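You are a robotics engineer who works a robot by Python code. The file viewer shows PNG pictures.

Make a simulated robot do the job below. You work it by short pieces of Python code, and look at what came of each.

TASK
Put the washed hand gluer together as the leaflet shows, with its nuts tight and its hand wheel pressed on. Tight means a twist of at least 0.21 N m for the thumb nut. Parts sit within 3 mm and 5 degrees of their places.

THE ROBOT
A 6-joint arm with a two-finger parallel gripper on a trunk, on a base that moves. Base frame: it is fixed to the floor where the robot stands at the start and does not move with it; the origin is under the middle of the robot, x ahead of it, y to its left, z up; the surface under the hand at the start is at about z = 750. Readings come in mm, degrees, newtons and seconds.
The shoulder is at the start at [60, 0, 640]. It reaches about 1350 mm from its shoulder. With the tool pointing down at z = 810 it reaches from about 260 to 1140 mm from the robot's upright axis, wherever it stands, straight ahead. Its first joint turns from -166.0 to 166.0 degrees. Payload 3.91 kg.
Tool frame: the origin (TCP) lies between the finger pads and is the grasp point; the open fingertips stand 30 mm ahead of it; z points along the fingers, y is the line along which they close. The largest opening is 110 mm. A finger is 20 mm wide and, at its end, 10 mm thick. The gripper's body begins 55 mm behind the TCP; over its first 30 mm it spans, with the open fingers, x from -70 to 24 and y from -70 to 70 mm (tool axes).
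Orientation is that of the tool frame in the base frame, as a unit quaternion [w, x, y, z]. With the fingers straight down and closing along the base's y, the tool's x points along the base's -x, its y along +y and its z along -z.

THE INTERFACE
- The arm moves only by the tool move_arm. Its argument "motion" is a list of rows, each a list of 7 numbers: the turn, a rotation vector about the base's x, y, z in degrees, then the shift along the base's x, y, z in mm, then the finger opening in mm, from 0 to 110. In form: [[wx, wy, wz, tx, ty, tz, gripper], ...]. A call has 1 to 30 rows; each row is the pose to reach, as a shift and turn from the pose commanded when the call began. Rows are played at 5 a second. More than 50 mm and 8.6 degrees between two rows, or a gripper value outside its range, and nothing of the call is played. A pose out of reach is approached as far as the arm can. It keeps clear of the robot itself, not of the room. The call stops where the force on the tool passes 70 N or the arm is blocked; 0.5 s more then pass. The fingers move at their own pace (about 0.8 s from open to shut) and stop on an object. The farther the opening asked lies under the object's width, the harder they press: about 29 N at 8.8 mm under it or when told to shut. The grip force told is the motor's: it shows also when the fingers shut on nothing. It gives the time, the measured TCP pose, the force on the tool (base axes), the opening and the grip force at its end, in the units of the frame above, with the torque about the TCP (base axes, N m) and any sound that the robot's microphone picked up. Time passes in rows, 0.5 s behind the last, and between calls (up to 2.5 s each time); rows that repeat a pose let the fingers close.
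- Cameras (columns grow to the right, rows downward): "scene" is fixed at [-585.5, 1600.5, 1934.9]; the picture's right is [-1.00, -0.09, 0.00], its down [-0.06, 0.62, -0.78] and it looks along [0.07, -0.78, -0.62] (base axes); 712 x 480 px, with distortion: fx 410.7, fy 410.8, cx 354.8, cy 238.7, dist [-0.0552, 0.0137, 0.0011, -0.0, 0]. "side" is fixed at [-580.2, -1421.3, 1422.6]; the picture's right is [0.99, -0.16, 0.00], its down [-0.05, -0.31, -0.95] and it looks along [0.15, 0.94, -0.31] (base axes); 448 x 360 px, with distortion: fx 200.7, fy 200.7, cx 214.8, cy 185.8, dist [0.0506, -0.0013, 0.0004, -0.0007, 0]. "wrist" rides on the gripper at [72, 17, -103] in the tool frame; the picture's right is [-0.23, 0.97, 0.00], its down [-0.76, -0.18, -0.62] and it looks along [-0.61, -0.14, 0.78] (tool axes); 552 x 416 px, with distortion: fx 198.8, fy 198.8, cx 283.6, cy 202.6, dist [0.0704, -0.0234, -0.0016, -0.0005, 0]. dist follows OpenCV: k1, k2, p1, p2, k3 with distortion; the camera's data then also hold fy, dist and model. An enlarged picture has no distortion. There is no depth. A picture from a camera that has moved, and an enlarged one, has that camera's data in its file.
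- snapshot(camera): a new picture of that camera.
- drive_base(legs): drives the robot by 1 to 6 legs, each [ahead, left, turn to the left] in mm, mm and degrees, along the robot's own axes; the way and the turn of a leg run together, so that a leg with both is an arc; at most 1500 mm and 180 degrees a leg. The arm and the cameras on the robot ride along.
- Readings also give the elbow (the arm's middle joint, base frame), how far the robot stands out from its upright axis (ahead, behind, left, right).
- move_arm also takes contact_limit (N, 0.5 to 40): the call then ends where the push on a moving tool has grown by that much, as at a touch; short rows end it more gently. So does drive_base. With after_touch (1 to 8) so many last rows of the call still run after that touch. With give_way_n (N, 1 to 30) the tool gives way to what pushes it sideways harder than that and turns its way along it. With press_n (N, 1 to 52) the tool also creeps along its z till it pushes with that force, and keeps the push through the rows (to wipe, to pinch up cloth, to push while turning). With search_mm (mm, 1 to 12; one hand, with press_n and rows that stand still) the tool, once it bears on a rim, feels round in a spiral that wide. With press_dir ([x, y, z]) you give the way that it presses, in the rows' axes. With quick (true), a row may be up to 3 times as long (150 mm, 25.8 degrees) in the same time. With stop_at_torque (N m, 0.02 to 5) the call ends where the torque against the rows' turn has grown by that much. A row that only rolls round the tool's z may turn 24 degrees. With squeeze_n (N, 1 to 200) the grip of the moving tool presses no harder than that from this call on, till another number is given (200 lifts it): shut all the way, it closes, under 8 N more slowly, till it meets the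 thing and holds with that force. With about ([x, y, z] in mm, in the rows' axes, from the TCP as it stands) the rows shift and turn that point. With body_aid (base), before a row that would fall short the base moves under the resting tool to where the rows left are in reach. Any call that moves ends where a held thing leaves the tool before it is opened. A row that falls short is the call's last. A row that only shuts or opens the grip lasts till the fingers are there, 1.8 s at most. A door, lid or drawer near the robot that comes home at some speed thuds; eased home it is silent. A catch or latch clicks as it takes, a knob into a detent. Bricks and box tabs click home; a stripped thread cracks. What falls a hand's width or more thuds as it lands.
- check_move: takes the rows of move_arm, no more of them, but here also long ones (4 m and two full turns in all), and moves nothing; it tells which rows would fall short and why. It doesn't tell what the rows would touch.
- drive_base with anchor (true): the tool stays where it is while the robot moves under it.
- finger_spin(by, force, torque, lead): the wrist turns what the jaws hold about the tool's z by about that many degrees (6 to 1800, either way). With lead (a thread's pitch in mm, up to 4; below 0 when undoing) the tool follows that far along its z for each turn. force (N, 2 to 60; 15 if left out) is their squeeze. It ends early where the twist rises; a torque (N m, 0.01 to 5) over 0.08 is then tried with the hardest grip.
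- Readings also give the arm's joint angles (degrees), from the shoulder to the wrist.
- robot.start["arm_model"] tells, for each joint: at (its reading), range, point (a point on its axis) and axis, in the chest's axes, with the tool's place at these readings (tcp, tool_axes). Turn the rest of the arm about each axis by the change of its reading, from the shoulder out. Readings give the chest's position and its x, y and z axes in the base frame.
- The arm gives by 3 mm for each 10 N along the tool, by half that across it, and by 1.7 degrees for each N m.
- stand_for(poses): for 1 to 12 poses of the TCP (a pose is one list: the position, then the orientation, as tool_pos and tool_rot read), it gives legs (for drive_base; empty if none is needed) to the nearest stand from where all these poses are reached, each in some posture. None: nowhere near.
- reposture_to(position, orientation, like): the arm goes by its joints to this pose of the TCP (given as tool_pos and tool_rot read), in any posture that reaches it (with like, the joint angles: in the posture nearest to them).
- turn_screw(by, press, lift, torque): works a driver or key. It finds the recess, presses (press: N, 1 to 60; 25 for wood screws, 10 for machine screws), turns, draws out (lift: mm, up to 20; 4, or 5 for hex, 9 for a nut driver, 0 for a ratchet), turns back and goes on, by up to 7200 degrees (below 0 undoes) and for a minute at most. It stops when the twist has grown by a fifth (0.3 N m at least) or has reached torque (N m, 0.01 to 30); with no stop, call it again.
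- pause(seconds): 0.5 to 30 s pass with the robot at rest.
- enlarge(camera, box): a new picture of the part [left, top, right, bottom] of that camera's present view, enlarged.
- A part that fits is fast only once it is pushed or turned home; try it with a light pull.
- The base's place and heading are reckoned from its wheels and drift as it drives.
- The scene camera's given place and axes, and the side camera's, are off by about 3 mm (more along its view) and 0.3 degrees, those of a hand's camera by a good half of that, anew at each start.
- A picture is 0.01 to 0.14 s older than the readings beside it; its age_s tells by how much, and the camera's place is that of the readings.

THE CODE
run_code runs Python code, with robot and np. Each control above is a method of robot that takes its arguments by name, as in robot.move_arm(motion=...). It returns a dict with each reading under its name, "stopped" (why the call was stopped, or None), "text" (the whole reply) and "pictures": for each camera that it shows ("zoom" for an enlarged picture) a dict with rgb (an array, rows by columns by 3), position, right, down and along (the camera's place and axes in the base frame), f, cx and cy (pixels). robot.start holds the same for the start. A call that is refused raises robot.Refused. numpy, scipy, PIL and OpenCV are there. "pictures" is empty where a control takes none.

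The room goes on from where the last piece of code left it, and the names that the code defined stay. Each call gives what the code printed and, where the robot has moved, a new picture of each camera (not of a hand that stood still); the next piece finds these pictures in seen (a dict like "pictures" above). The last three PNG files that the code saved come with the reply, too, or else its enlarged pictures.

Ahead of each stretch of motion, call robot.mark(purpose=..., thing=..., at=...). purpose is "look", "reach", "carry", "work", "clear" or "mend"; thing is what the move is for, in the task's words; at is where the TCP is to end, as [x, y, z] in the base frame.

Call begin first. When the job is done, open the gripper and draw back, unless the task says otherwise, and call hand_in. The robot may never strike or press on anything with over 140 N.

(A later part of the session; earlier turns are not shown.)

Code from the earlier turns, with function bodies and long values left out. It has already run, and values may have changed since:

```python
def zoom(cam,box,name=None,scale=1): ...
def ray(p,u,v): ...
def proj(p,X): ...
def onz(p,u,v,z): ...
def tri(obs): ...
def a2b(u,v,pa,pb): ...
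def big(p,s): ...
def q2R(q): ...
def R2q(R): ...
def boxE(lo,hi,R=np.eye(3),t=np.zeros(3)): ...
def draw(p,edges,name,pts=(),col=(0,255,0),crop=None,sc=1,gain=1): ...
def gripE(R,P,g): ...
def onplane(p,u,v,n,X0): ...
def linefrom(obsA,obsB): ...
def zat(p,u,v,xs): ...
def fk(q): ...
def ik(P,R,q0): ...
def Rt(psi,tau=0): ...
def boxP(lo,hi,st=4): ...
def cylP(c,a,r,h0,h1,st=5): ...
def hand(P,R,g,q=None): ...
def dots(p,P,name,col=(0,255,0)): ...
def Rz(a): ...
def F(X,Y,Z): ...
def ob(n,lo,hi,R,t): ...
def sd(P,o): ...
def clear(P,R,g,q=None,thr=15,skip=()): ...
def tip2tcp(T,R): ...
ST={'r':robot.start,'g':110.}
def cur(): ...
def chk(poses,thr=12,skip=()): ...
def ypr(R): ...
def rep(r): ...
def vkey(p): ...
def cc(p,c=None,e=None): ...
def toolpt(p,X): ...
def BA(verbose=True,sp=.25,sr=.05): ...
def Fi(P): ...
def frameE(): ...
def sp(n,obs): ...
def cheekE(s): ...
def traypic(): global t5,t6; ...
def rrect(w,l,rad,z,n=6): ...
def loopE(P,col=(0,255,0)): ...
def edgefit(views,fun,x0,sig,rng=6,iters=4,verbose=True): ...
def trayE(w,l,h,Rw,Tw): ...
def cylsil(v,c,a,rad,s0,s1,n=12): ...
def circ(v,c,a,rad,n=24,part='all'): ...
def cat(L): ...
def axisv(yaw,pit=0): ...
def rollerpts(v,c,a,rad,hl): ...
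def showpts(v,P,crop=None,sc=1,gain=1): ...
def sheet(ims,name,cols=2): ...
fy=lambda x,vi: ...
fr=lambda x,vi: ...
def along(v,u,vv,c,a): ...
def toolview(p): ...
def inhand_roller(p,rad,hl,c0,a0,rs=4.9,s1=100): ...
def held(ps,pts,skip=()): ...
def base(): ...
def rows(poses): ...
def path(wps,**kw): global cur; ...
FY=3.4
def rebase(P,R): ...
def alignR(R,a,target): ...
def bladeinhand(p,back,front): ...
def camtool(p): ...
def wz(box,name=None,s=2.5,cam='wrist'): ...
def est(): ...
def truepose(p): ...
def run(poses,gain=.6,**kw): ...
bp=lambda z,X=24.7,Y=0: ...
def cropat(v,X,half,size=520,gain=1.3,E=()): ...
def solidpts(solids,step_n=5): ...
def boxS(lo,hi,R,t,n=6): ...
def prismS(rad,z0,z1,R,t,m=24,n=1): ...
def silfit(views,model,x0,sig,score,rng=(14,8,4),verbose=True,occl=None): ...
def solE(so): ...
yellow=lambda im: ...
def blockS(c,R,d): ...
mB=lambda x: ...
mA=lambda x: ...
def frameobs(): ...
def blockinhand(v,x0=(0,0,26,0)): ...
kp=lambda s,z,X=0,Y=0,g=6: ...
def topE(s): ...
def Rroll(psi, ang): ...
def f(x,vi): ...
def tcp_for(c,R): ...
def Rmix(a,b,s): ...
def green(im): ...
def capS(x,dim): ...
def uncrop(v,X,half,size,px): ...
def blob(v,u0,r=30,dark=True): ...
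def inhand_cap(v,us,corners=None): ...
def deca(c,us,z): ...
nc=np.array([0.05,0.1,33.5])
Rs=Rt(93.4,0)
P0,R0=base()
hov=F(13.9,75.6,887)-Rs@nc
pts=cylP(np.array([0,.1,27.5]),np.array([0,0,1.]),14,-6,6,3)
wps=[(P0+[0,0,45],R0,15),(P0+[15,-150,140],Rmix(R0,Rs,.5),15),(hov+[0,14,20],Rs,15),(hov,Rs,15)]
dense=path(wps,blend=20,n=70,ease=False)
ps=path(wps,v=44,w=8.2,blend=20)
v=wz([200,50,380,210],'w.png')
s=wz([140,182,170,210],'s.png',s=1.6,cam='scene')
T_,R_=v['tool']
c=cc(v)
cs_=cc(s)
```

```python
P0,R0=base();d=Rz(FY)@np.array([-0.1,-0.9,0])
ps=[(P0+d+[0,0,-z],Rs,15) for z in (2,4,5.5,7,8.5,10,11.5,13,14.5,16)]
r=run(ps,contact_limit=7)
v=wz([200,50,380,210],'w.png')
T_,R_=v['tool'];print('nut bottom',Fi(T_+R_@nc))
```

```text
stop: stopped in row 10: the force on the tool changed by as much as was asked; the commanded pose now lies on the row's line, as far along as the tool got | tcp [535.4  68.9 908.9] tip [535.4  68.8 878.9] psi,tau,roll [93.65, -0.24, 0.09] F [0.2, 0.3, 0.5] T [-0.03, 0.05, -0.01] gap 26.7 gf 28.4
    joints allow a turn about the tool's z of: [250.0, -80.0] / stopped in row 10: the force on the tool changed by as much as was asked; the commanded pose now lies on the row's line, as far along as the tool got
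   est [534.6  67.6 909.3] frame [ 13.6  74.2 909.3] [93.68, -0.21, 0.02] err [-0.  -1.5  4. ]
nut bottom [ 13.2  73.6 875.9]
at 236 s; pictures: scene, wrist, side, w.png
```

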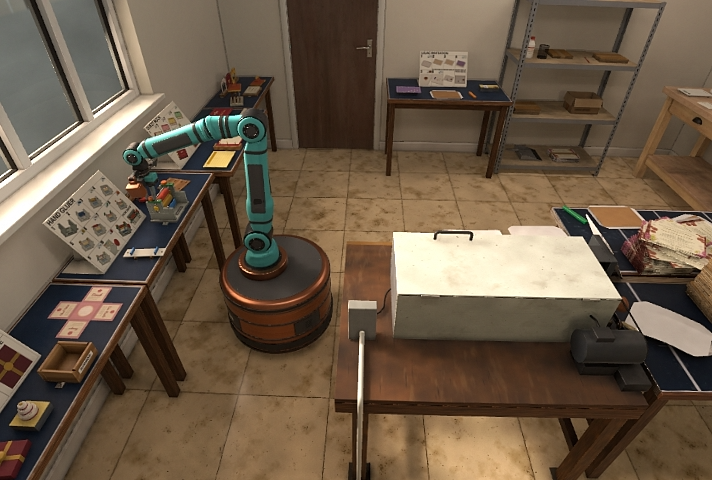

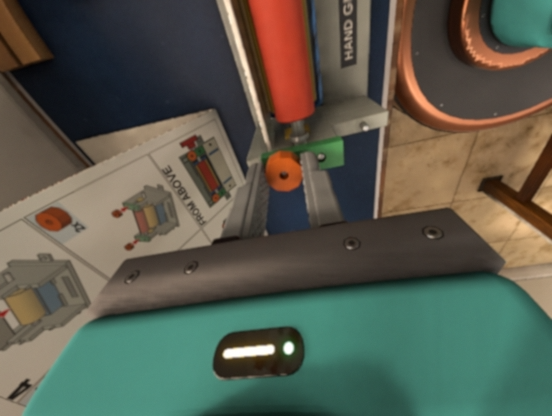

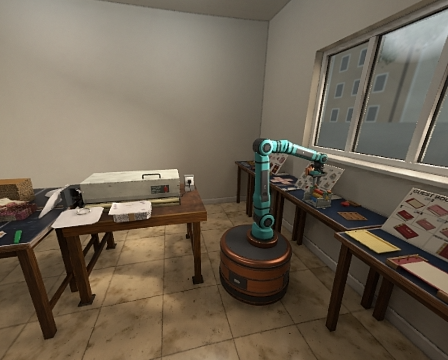

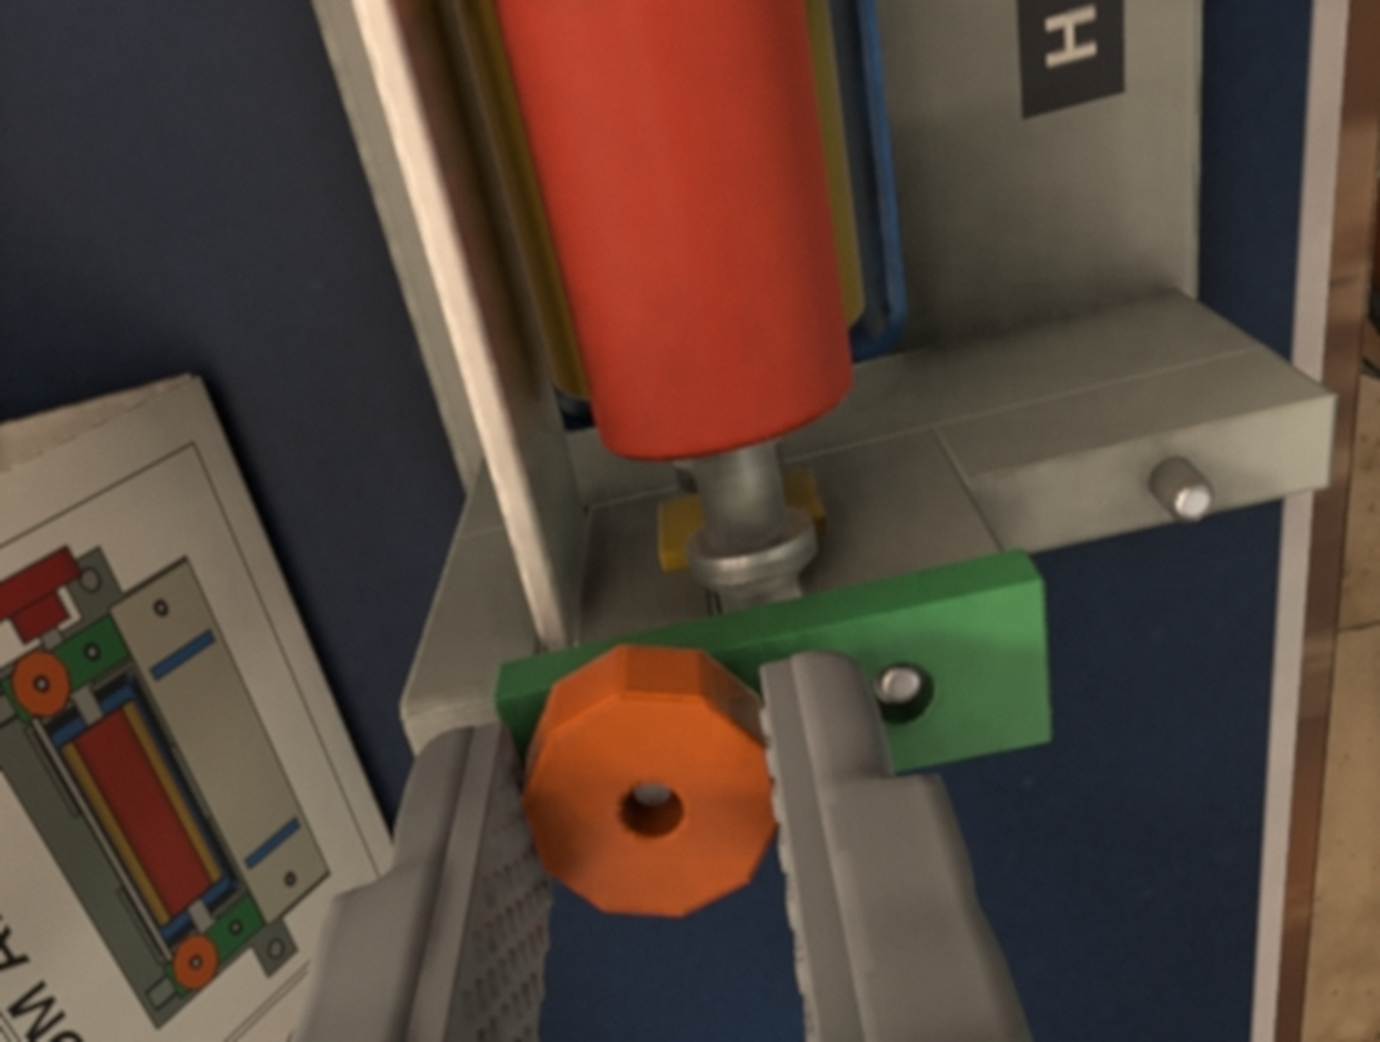

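```python
robot.mark(purpose="work",thing="second thumb nut",at=F(14.2,75.6,904.5).round(1).tolist())
r=robot.finger_spin(by=1800,force=15,torque=0.3,lead=1.0);rep(r);rebase(*est());ST['g']=r['finger_gap'];print(Fi(base()[0]),r['joint angles'])
v=wz([230,100,340,210],'w.png');s=wz([140,182,170,210],'s.png',s=1.6,cam='scene')
```

```text
stop: None | tcp [534.8  69.  905.1] tip [535.   68.6 875.1] psi,tau,roll [-136.82, 0.3, 0.75] F [0.6, -0.1, 0.9] T [0.03, 0.02, -0.01] gap 41.4 gf 0.1
    mean force: [0.12, 0.17, -0.06] / fingers rolled: 1130.0 / strokes: 7
[ 12.9  75.3 905.5] [-8.7, -10.2, 0.0, 117.6, -0.9, 72.3, 145.8]
at 294 s; pictures: scene, wrist, side, w.png, s.png
```

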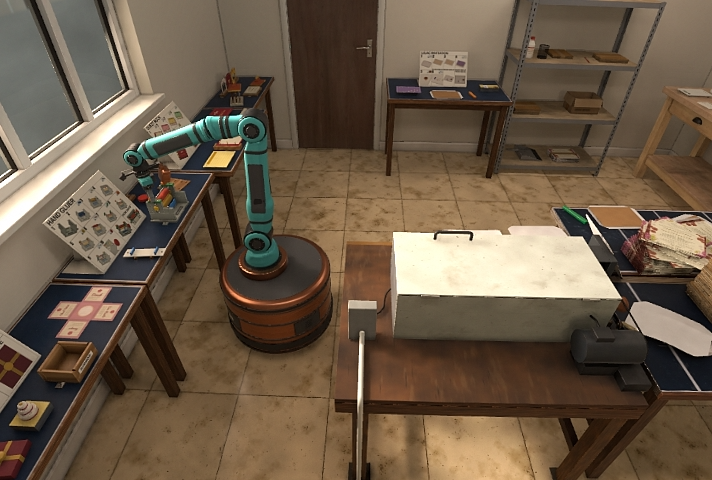

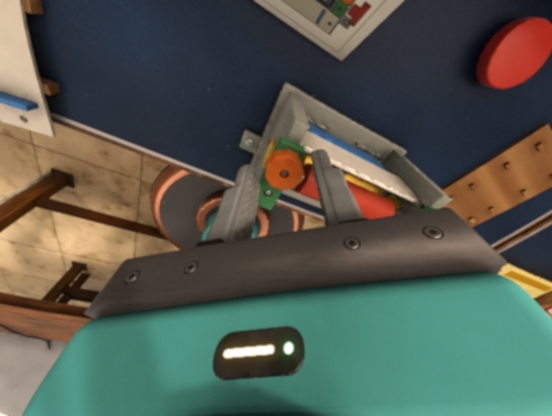

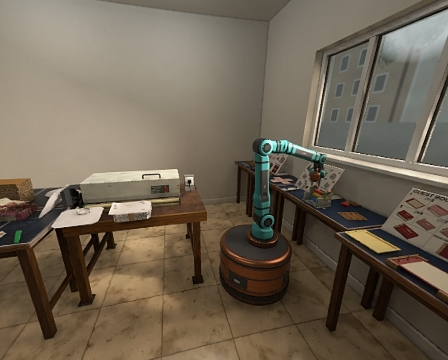

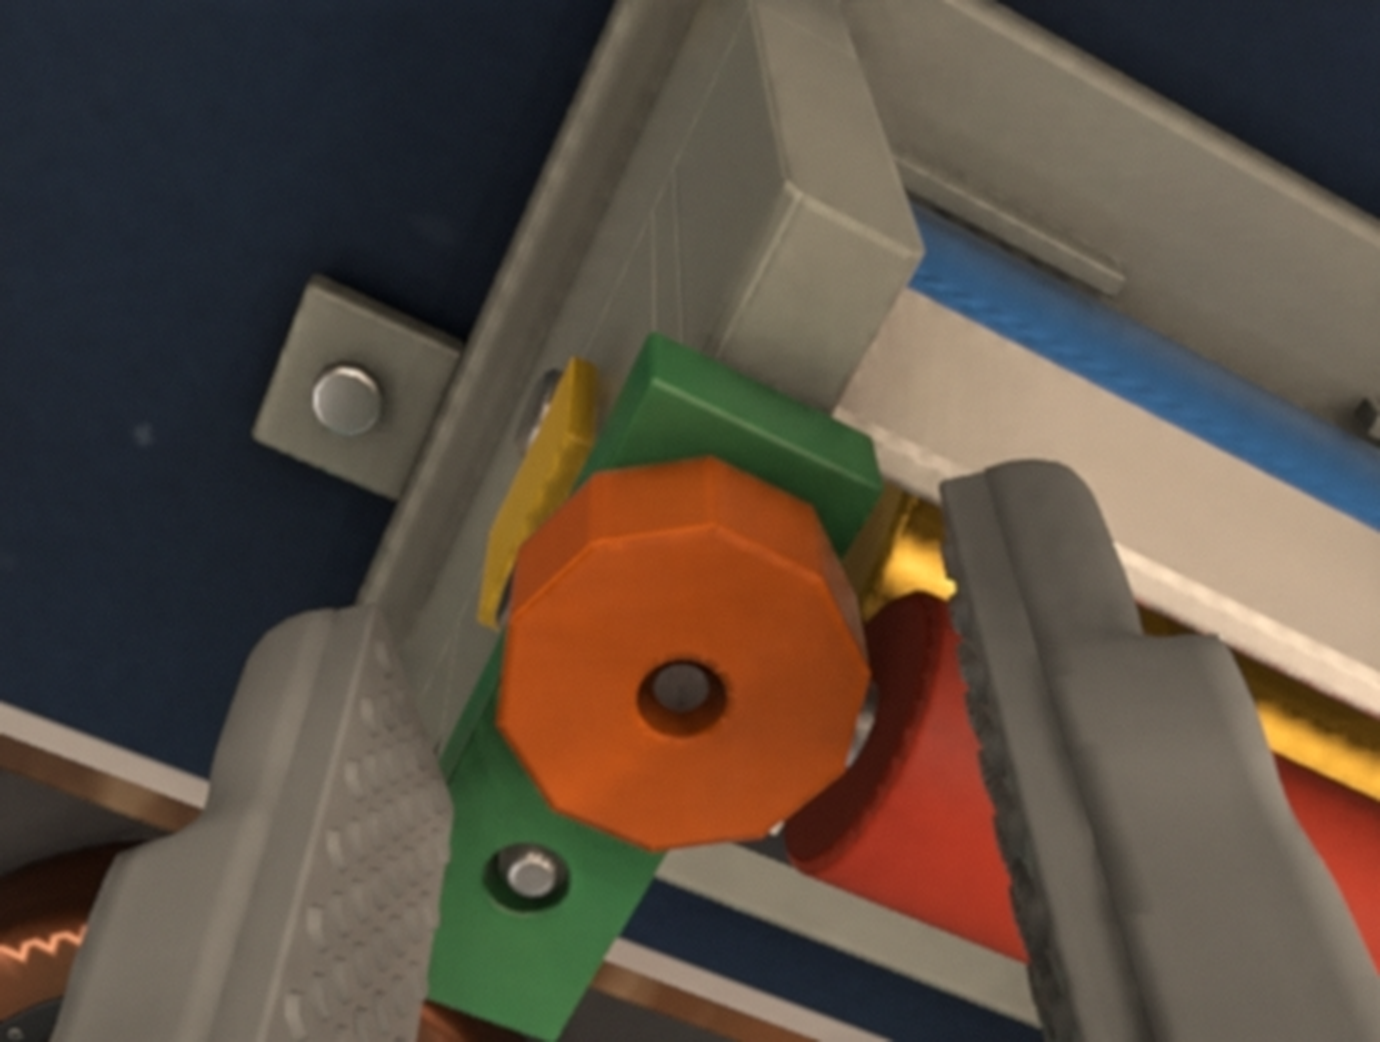

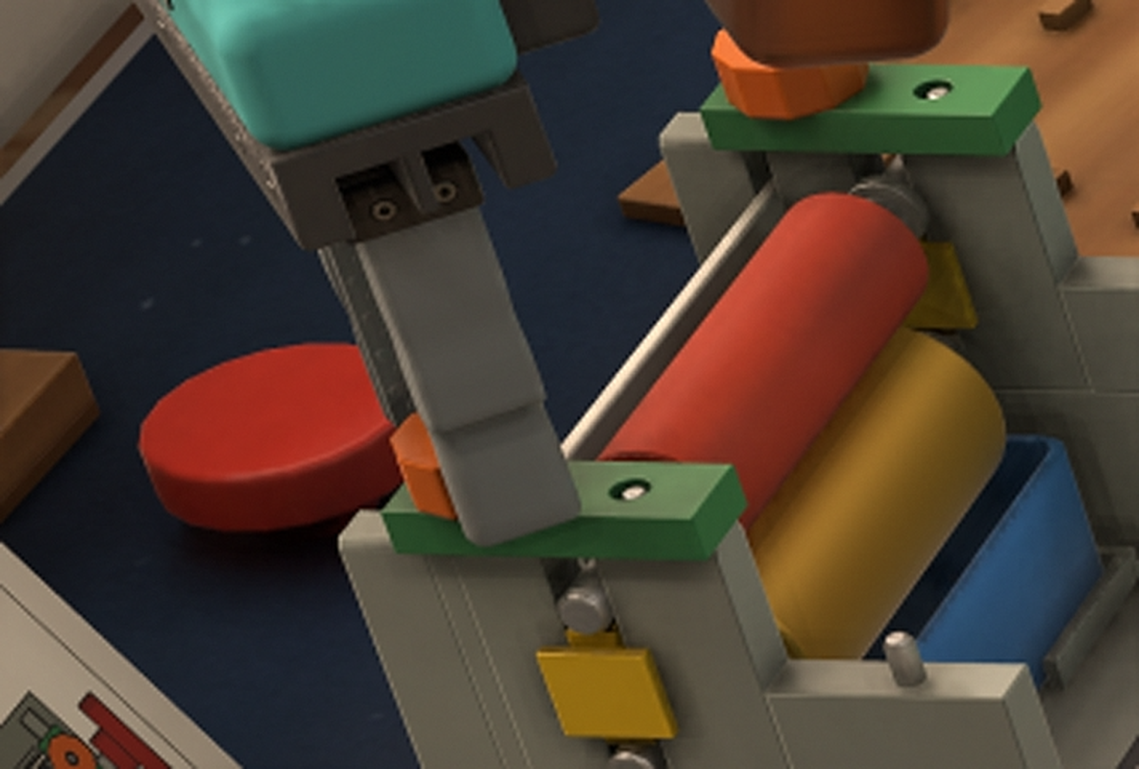

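```python
r=robot.finger_spin(by=720,force=15,torque=0.3,lead=1.0);rep(r);rebase(*est());ST['g']=r['finger_gap'];print(Fi(base()[0]),r['joint angles'])
v=wz([230,100,340,210],'w.png');s=wz([140,182,170,210],'s.png',s=1.6,cam='scene')
```

```text
stop: it turns too hard, or the strokes slip, at about 0.28 N m | tcp [535.   69.4 904. ] tip [534.9  69.1 874. ] psi,tau,roll [-78.97, 0.54, -0.3] F [1.2, -0.2, 0.1] T [0.02, -0.02, 0.01] gap 40.4 gf 0.0
    mean force: [0.24, -0.11, 0.18] / fingers rolled: 284.0 / strokes: 4 / stopped: it turns too hard, or the strokes slip, at about 0.28 N m
[ 12.9  76.3 904.3] [-8.6, -9.9, 0.0, 117.5, -0.6, 72.7, 87.8]
at 327 s; pictures: scene, wrist, side, w.png, s.png
```

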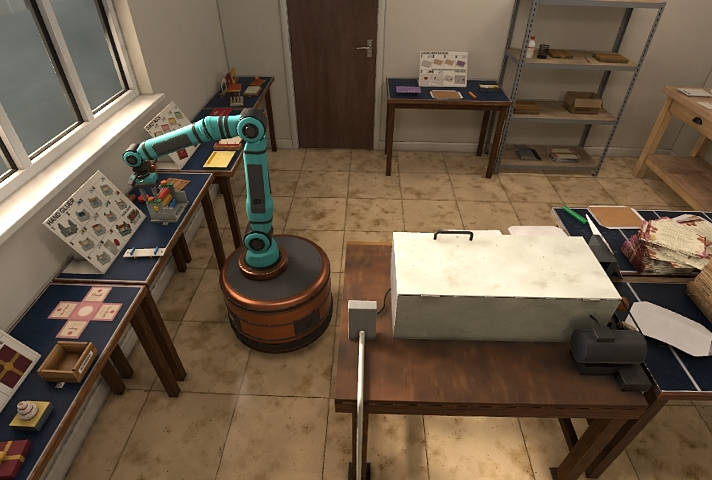

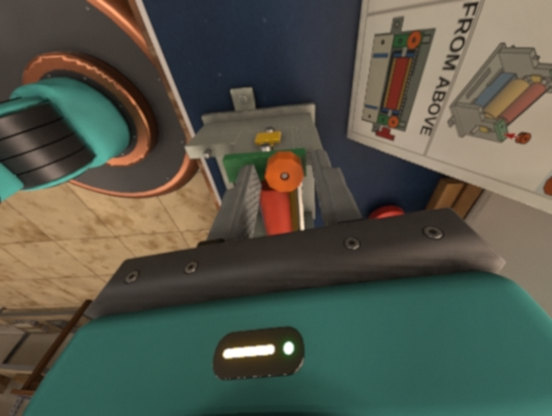

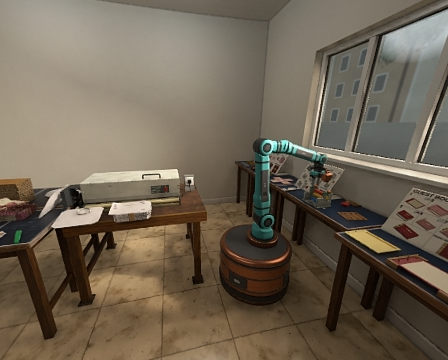

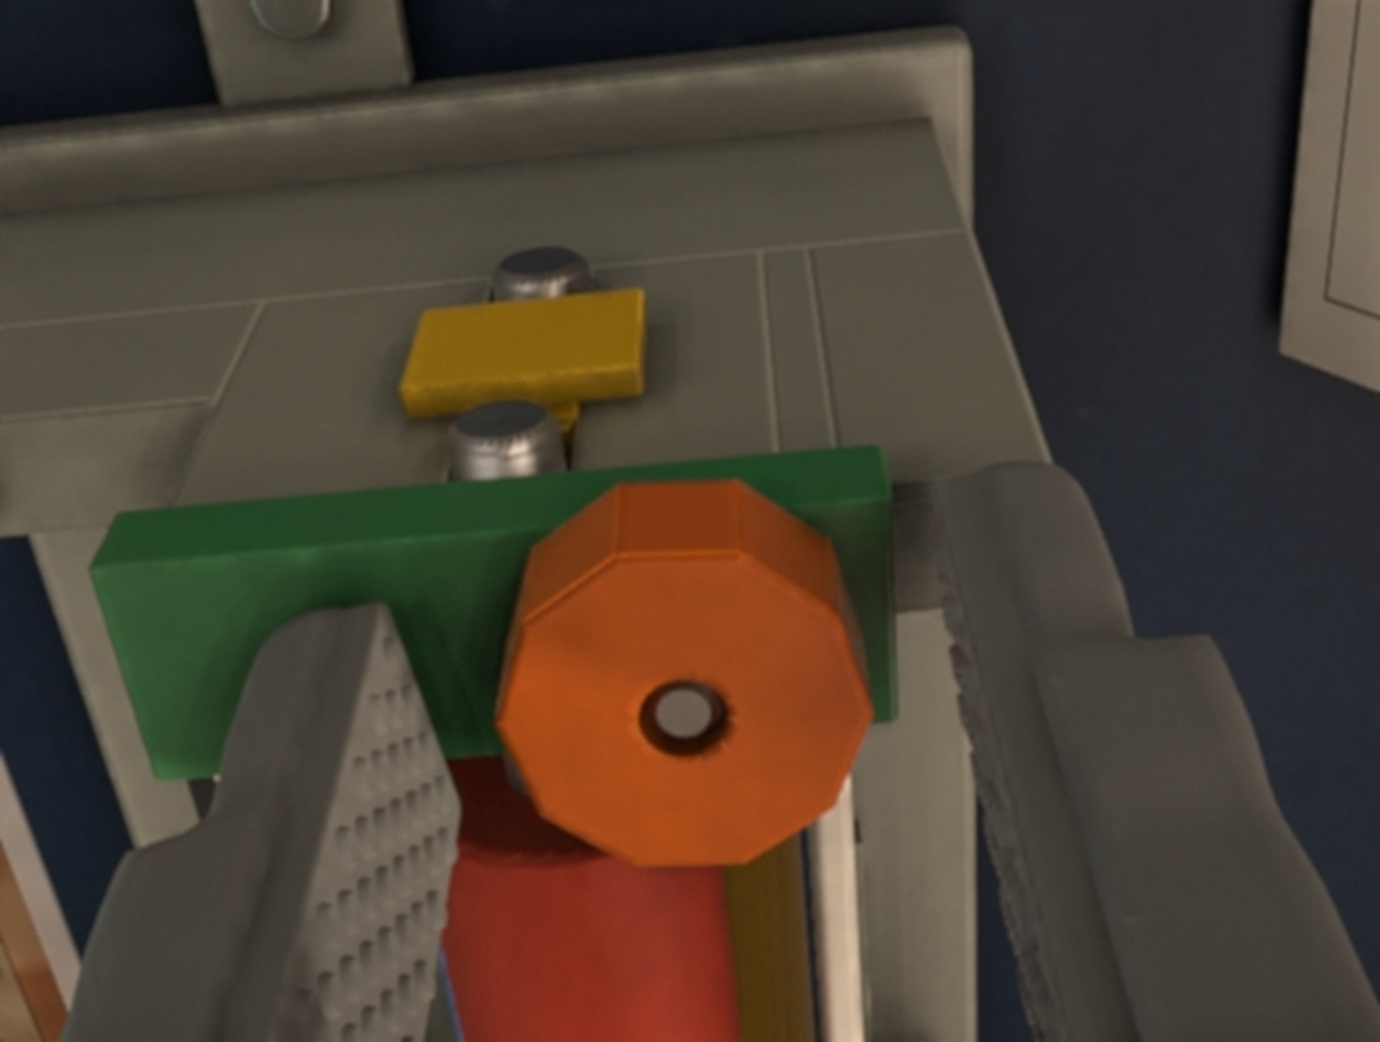

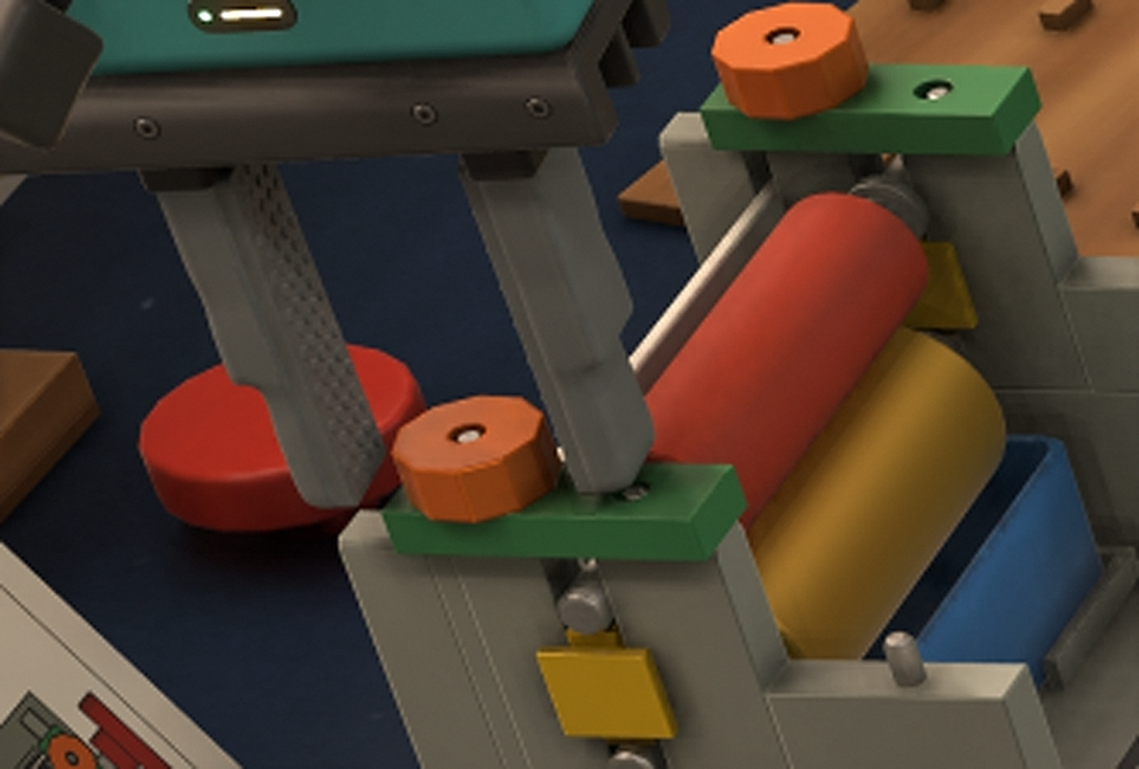

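```python
tv=toolview(v);us=[(615,553),(741,550),(838,613),(871,714),(835,809),(745,864),(635,866),(540,816),(497,723),(523,620)]
print([deca(tv,us,z) for z in (21,22)])
m,_,a0=deca(tv,us,21.5);s_before=s
R0=base()[1];sh=(R0@np.array([m[0],m[1],0])).round(2).tolist()
# nut's flats are turned by a0 about the tool's z (= -a0 about the base's z)
mo=[[0,0,-a0,*sh,32],[0,0,-a0,*sh,0],[0,0,-a0,*sh,0]]
print(mo)
r=robot.move_arm(motion=mo);rep(r)
r=robot.move_arm(motion=[[0,0,-a,0,0,0,0] for a in np.arange(0.6,12.1,0.6).round(1).tolist()],stop_at_torque=0.28);rep(r)
rebase(*est());ST['g']=0
v=wz([230,100,340,210],'w.png');s=wz([140,182,170,210],'s.png',s=1.6,cam='scene')
```

```text
[(array([-0.1,  0.3, 21. ]), np.float64(14.0), np.float64(-6.7)), (array([-0.7,  0.1, 22. ]), np.float64(14.11), np.float64(-6.7))]
[[0, 0, np.float64(6.7), 0.28, -0.36, 0.0, 32], [0, 0, np.float64(6.7), 0.28, -0.36, 0.0, 0], [0, 0, np.float64(6.7), 0.28, -0.36, 0.0, 0]]
stop: None | tcp [535.1  69.4 904. ] tip [534.9  69.  874. ] psi,tau,roll [-72.6, 0.57, -0.58] F [-4.4, 3.2, 0.2] T [-0.03, 0.02, -0.13] gap 25.1 gf 29.2
    mean force: [-3.67, 3.22, 0.16] / joints allow a turn about the tool's z of: [90.0, -250.0]
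stop: stopped in row 4: the torque grew by the amount asked; the commanded pose is now the measured one | tcp [535.1  69.2 904. ] tip [534.9  68.9 874. ] psi,tau,roll [-73.58, 0.5, -0.48] F [0.8, 1.3, 1.0] T [0.01, -0.01, -0.22] gap 25.1 gf 28.9
    joints allow a turn about the tool's z of: [90.0, -250.0] / stopped in row 4: the torque grew by the amount asked; the commanded pose is now the measured one
at 329 s; pictures: scene, wrist, side, w.png, s.png
```

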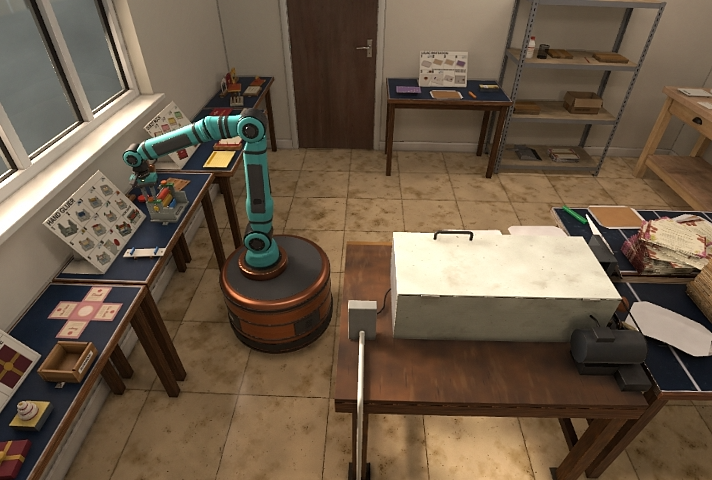

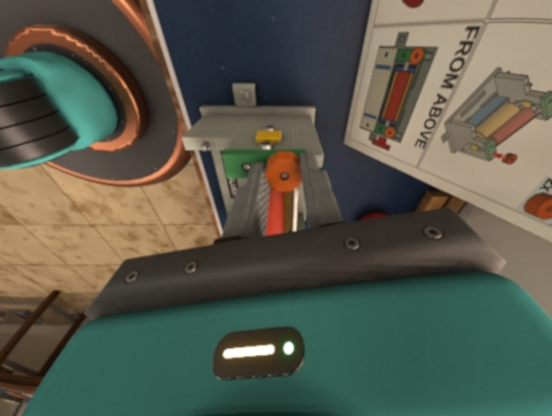

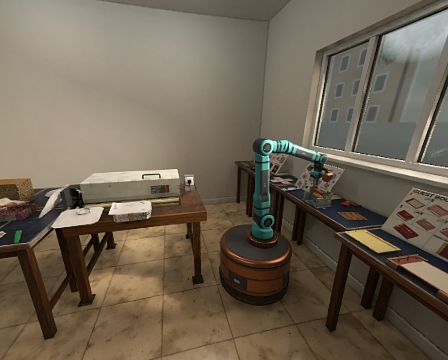

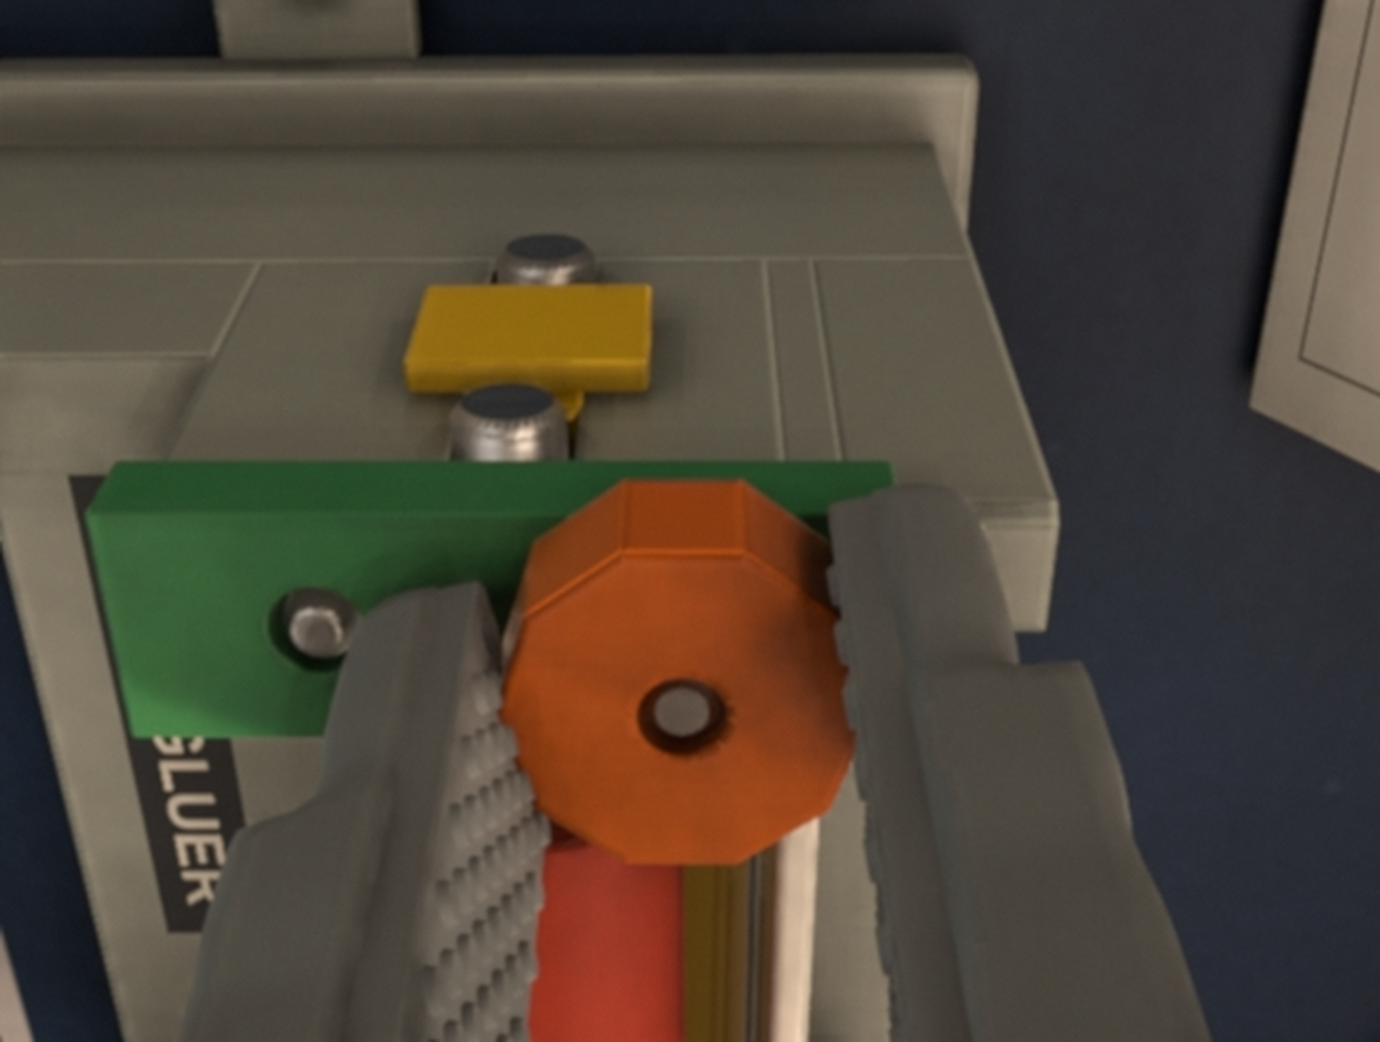

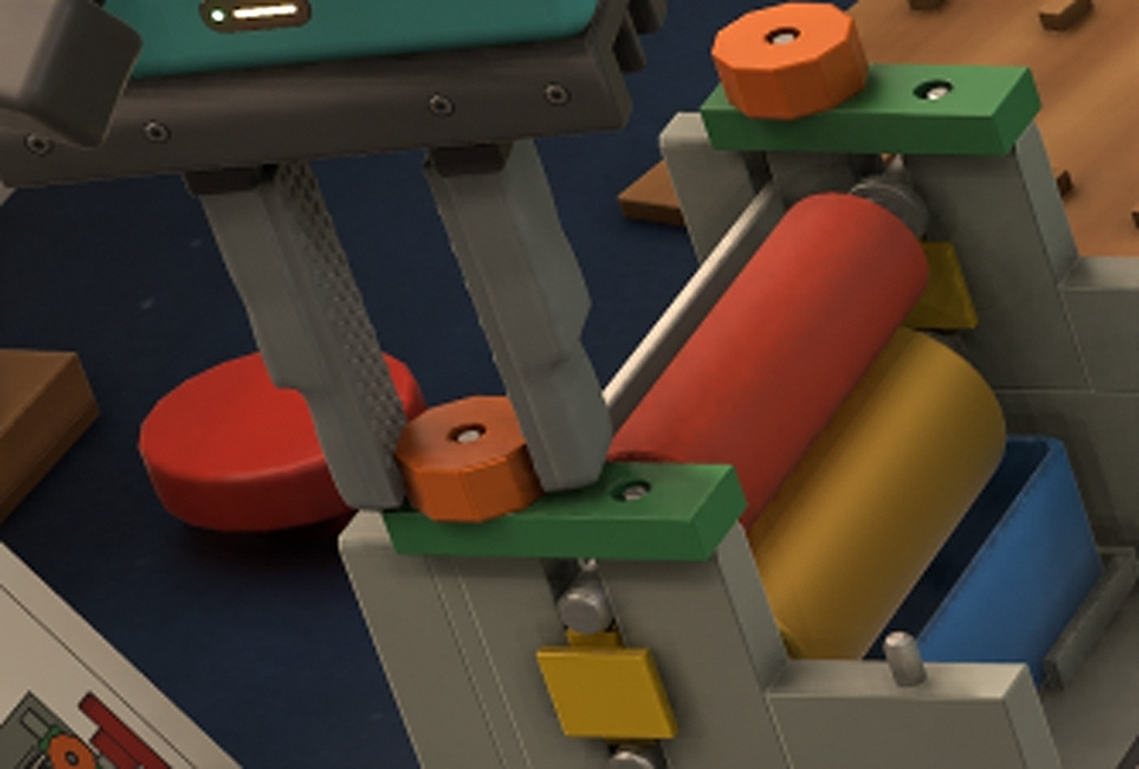

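```python
tv=toolview(v)
def ang(us,z): 
    a,b=[onz(tv,*u,z) for u in us];return round(np.degrees(np.arctan2(*(b-a)[[1,0]])),2)
usB=[(615,553),(741,550),(838,613),(871,714),(835,809),(745,864),(635,866),(540,816),(497,723),(523,620)]
print('before nut',deca(tv,usB,21.3),'cap',ang([(117,512),(880,447)],41.3),'flat',ang([(615,553),(741,550)],21.3),ang([(620,483),(738,480)],33.3))
print('after cap',ang([(115,463),(889,463)],41.3),'flat',ang([(622,551),(744,552)],21.3),ang([(626,481),(743,481)],33.3),ang([(629,863),(737,865)],21.3))
a=draw(s_before,[],None,crop=(370,370,590,550),sc=4);b=draw(s,[],None,crop=(370,370,590,550),sc=4);sheet([a,b],'a.png')
r=robot.pause(seconds=0.5);rep(r)
```

```text
before nut (array([-0.3,  0.2, 21.3]), np.float64(14.03), np.float64(-6.7)) cap 97.97 flat 101.62 101.56
after cap 103.1 flat 103.61 103.1 104.39
stop: None | tcp [535.1  69.2 904. ] tip [535.   68.9 874. ] psi,tau,roll [-73.33, 0.43, -0.39] F [0.6, 1.0, 0.2] T [0.02, -0.01, -0.13] gap 25.1 gf 28.4
    mean force: [0.48, 0.16, 0.22]
at 330 s; pictures: scene, wrist, side, a.png
```

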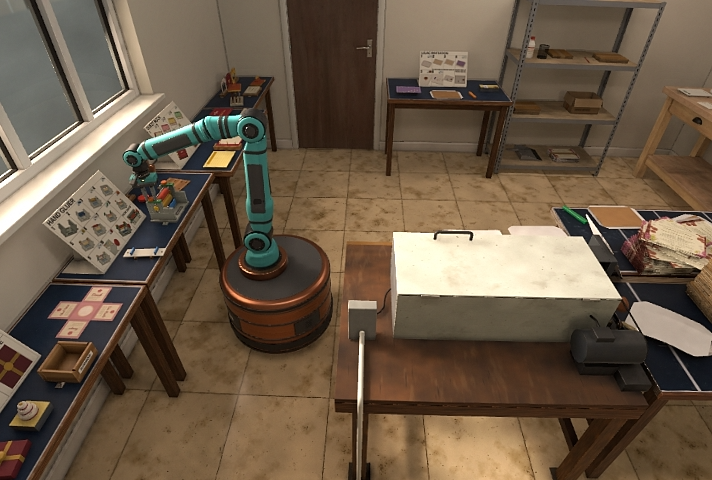

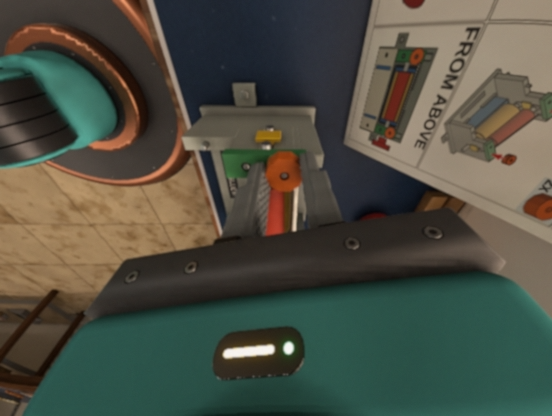

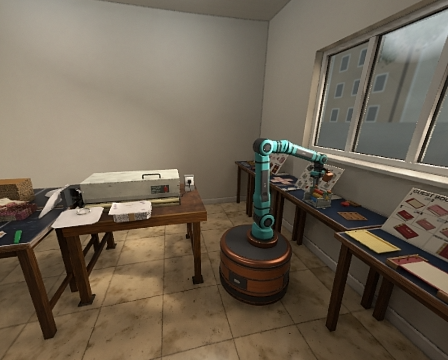

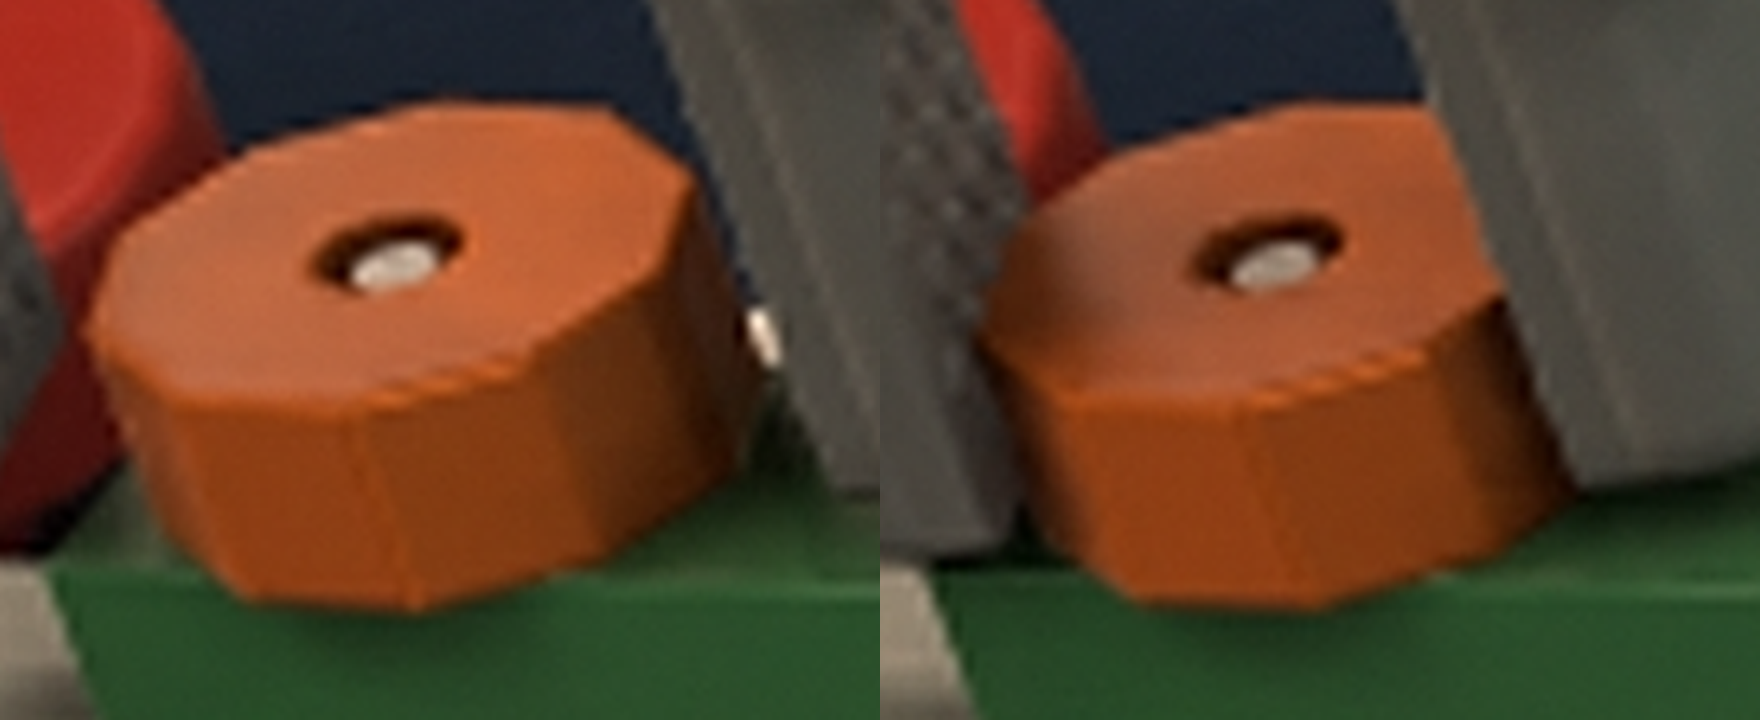

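```python
robot.mark(purpose="mend",thing="second thumb nut",at=F(14.2,75.6,904).round(1).tolist())
r=robot.move_arm(motion=[[0,0,-a,0,0,0,0] for a in (0.7,1.4,2.1,2.8,3.5,4.2,4.9,5.6)],stop_at_torque=0.55);rep(r)
rebase(*est())
v=wz([230,100,340,210],'w.png');s=wz([140,182,170,210],None,s=1.6,cam='scene')
b=draw(s,[],None,crop=(370,370,590,550),sc=4);sheet([a,b],'a.png')
```

```text
stop: None | tcp [535.1  69.2 904. ] tip [535.   68.9 874. ] psi,tau,roll [-78.07, 0.45, -0.37] F [1.4, -0.6, -0.7] T [-0.01, -0.03, 0.28] gap 25.1 gf 28.9
    joints allow a turn about the tool's z of: [80.0, -260.0]
at 333 s; pictures: scene, wrist, side, w.png, a.png
```

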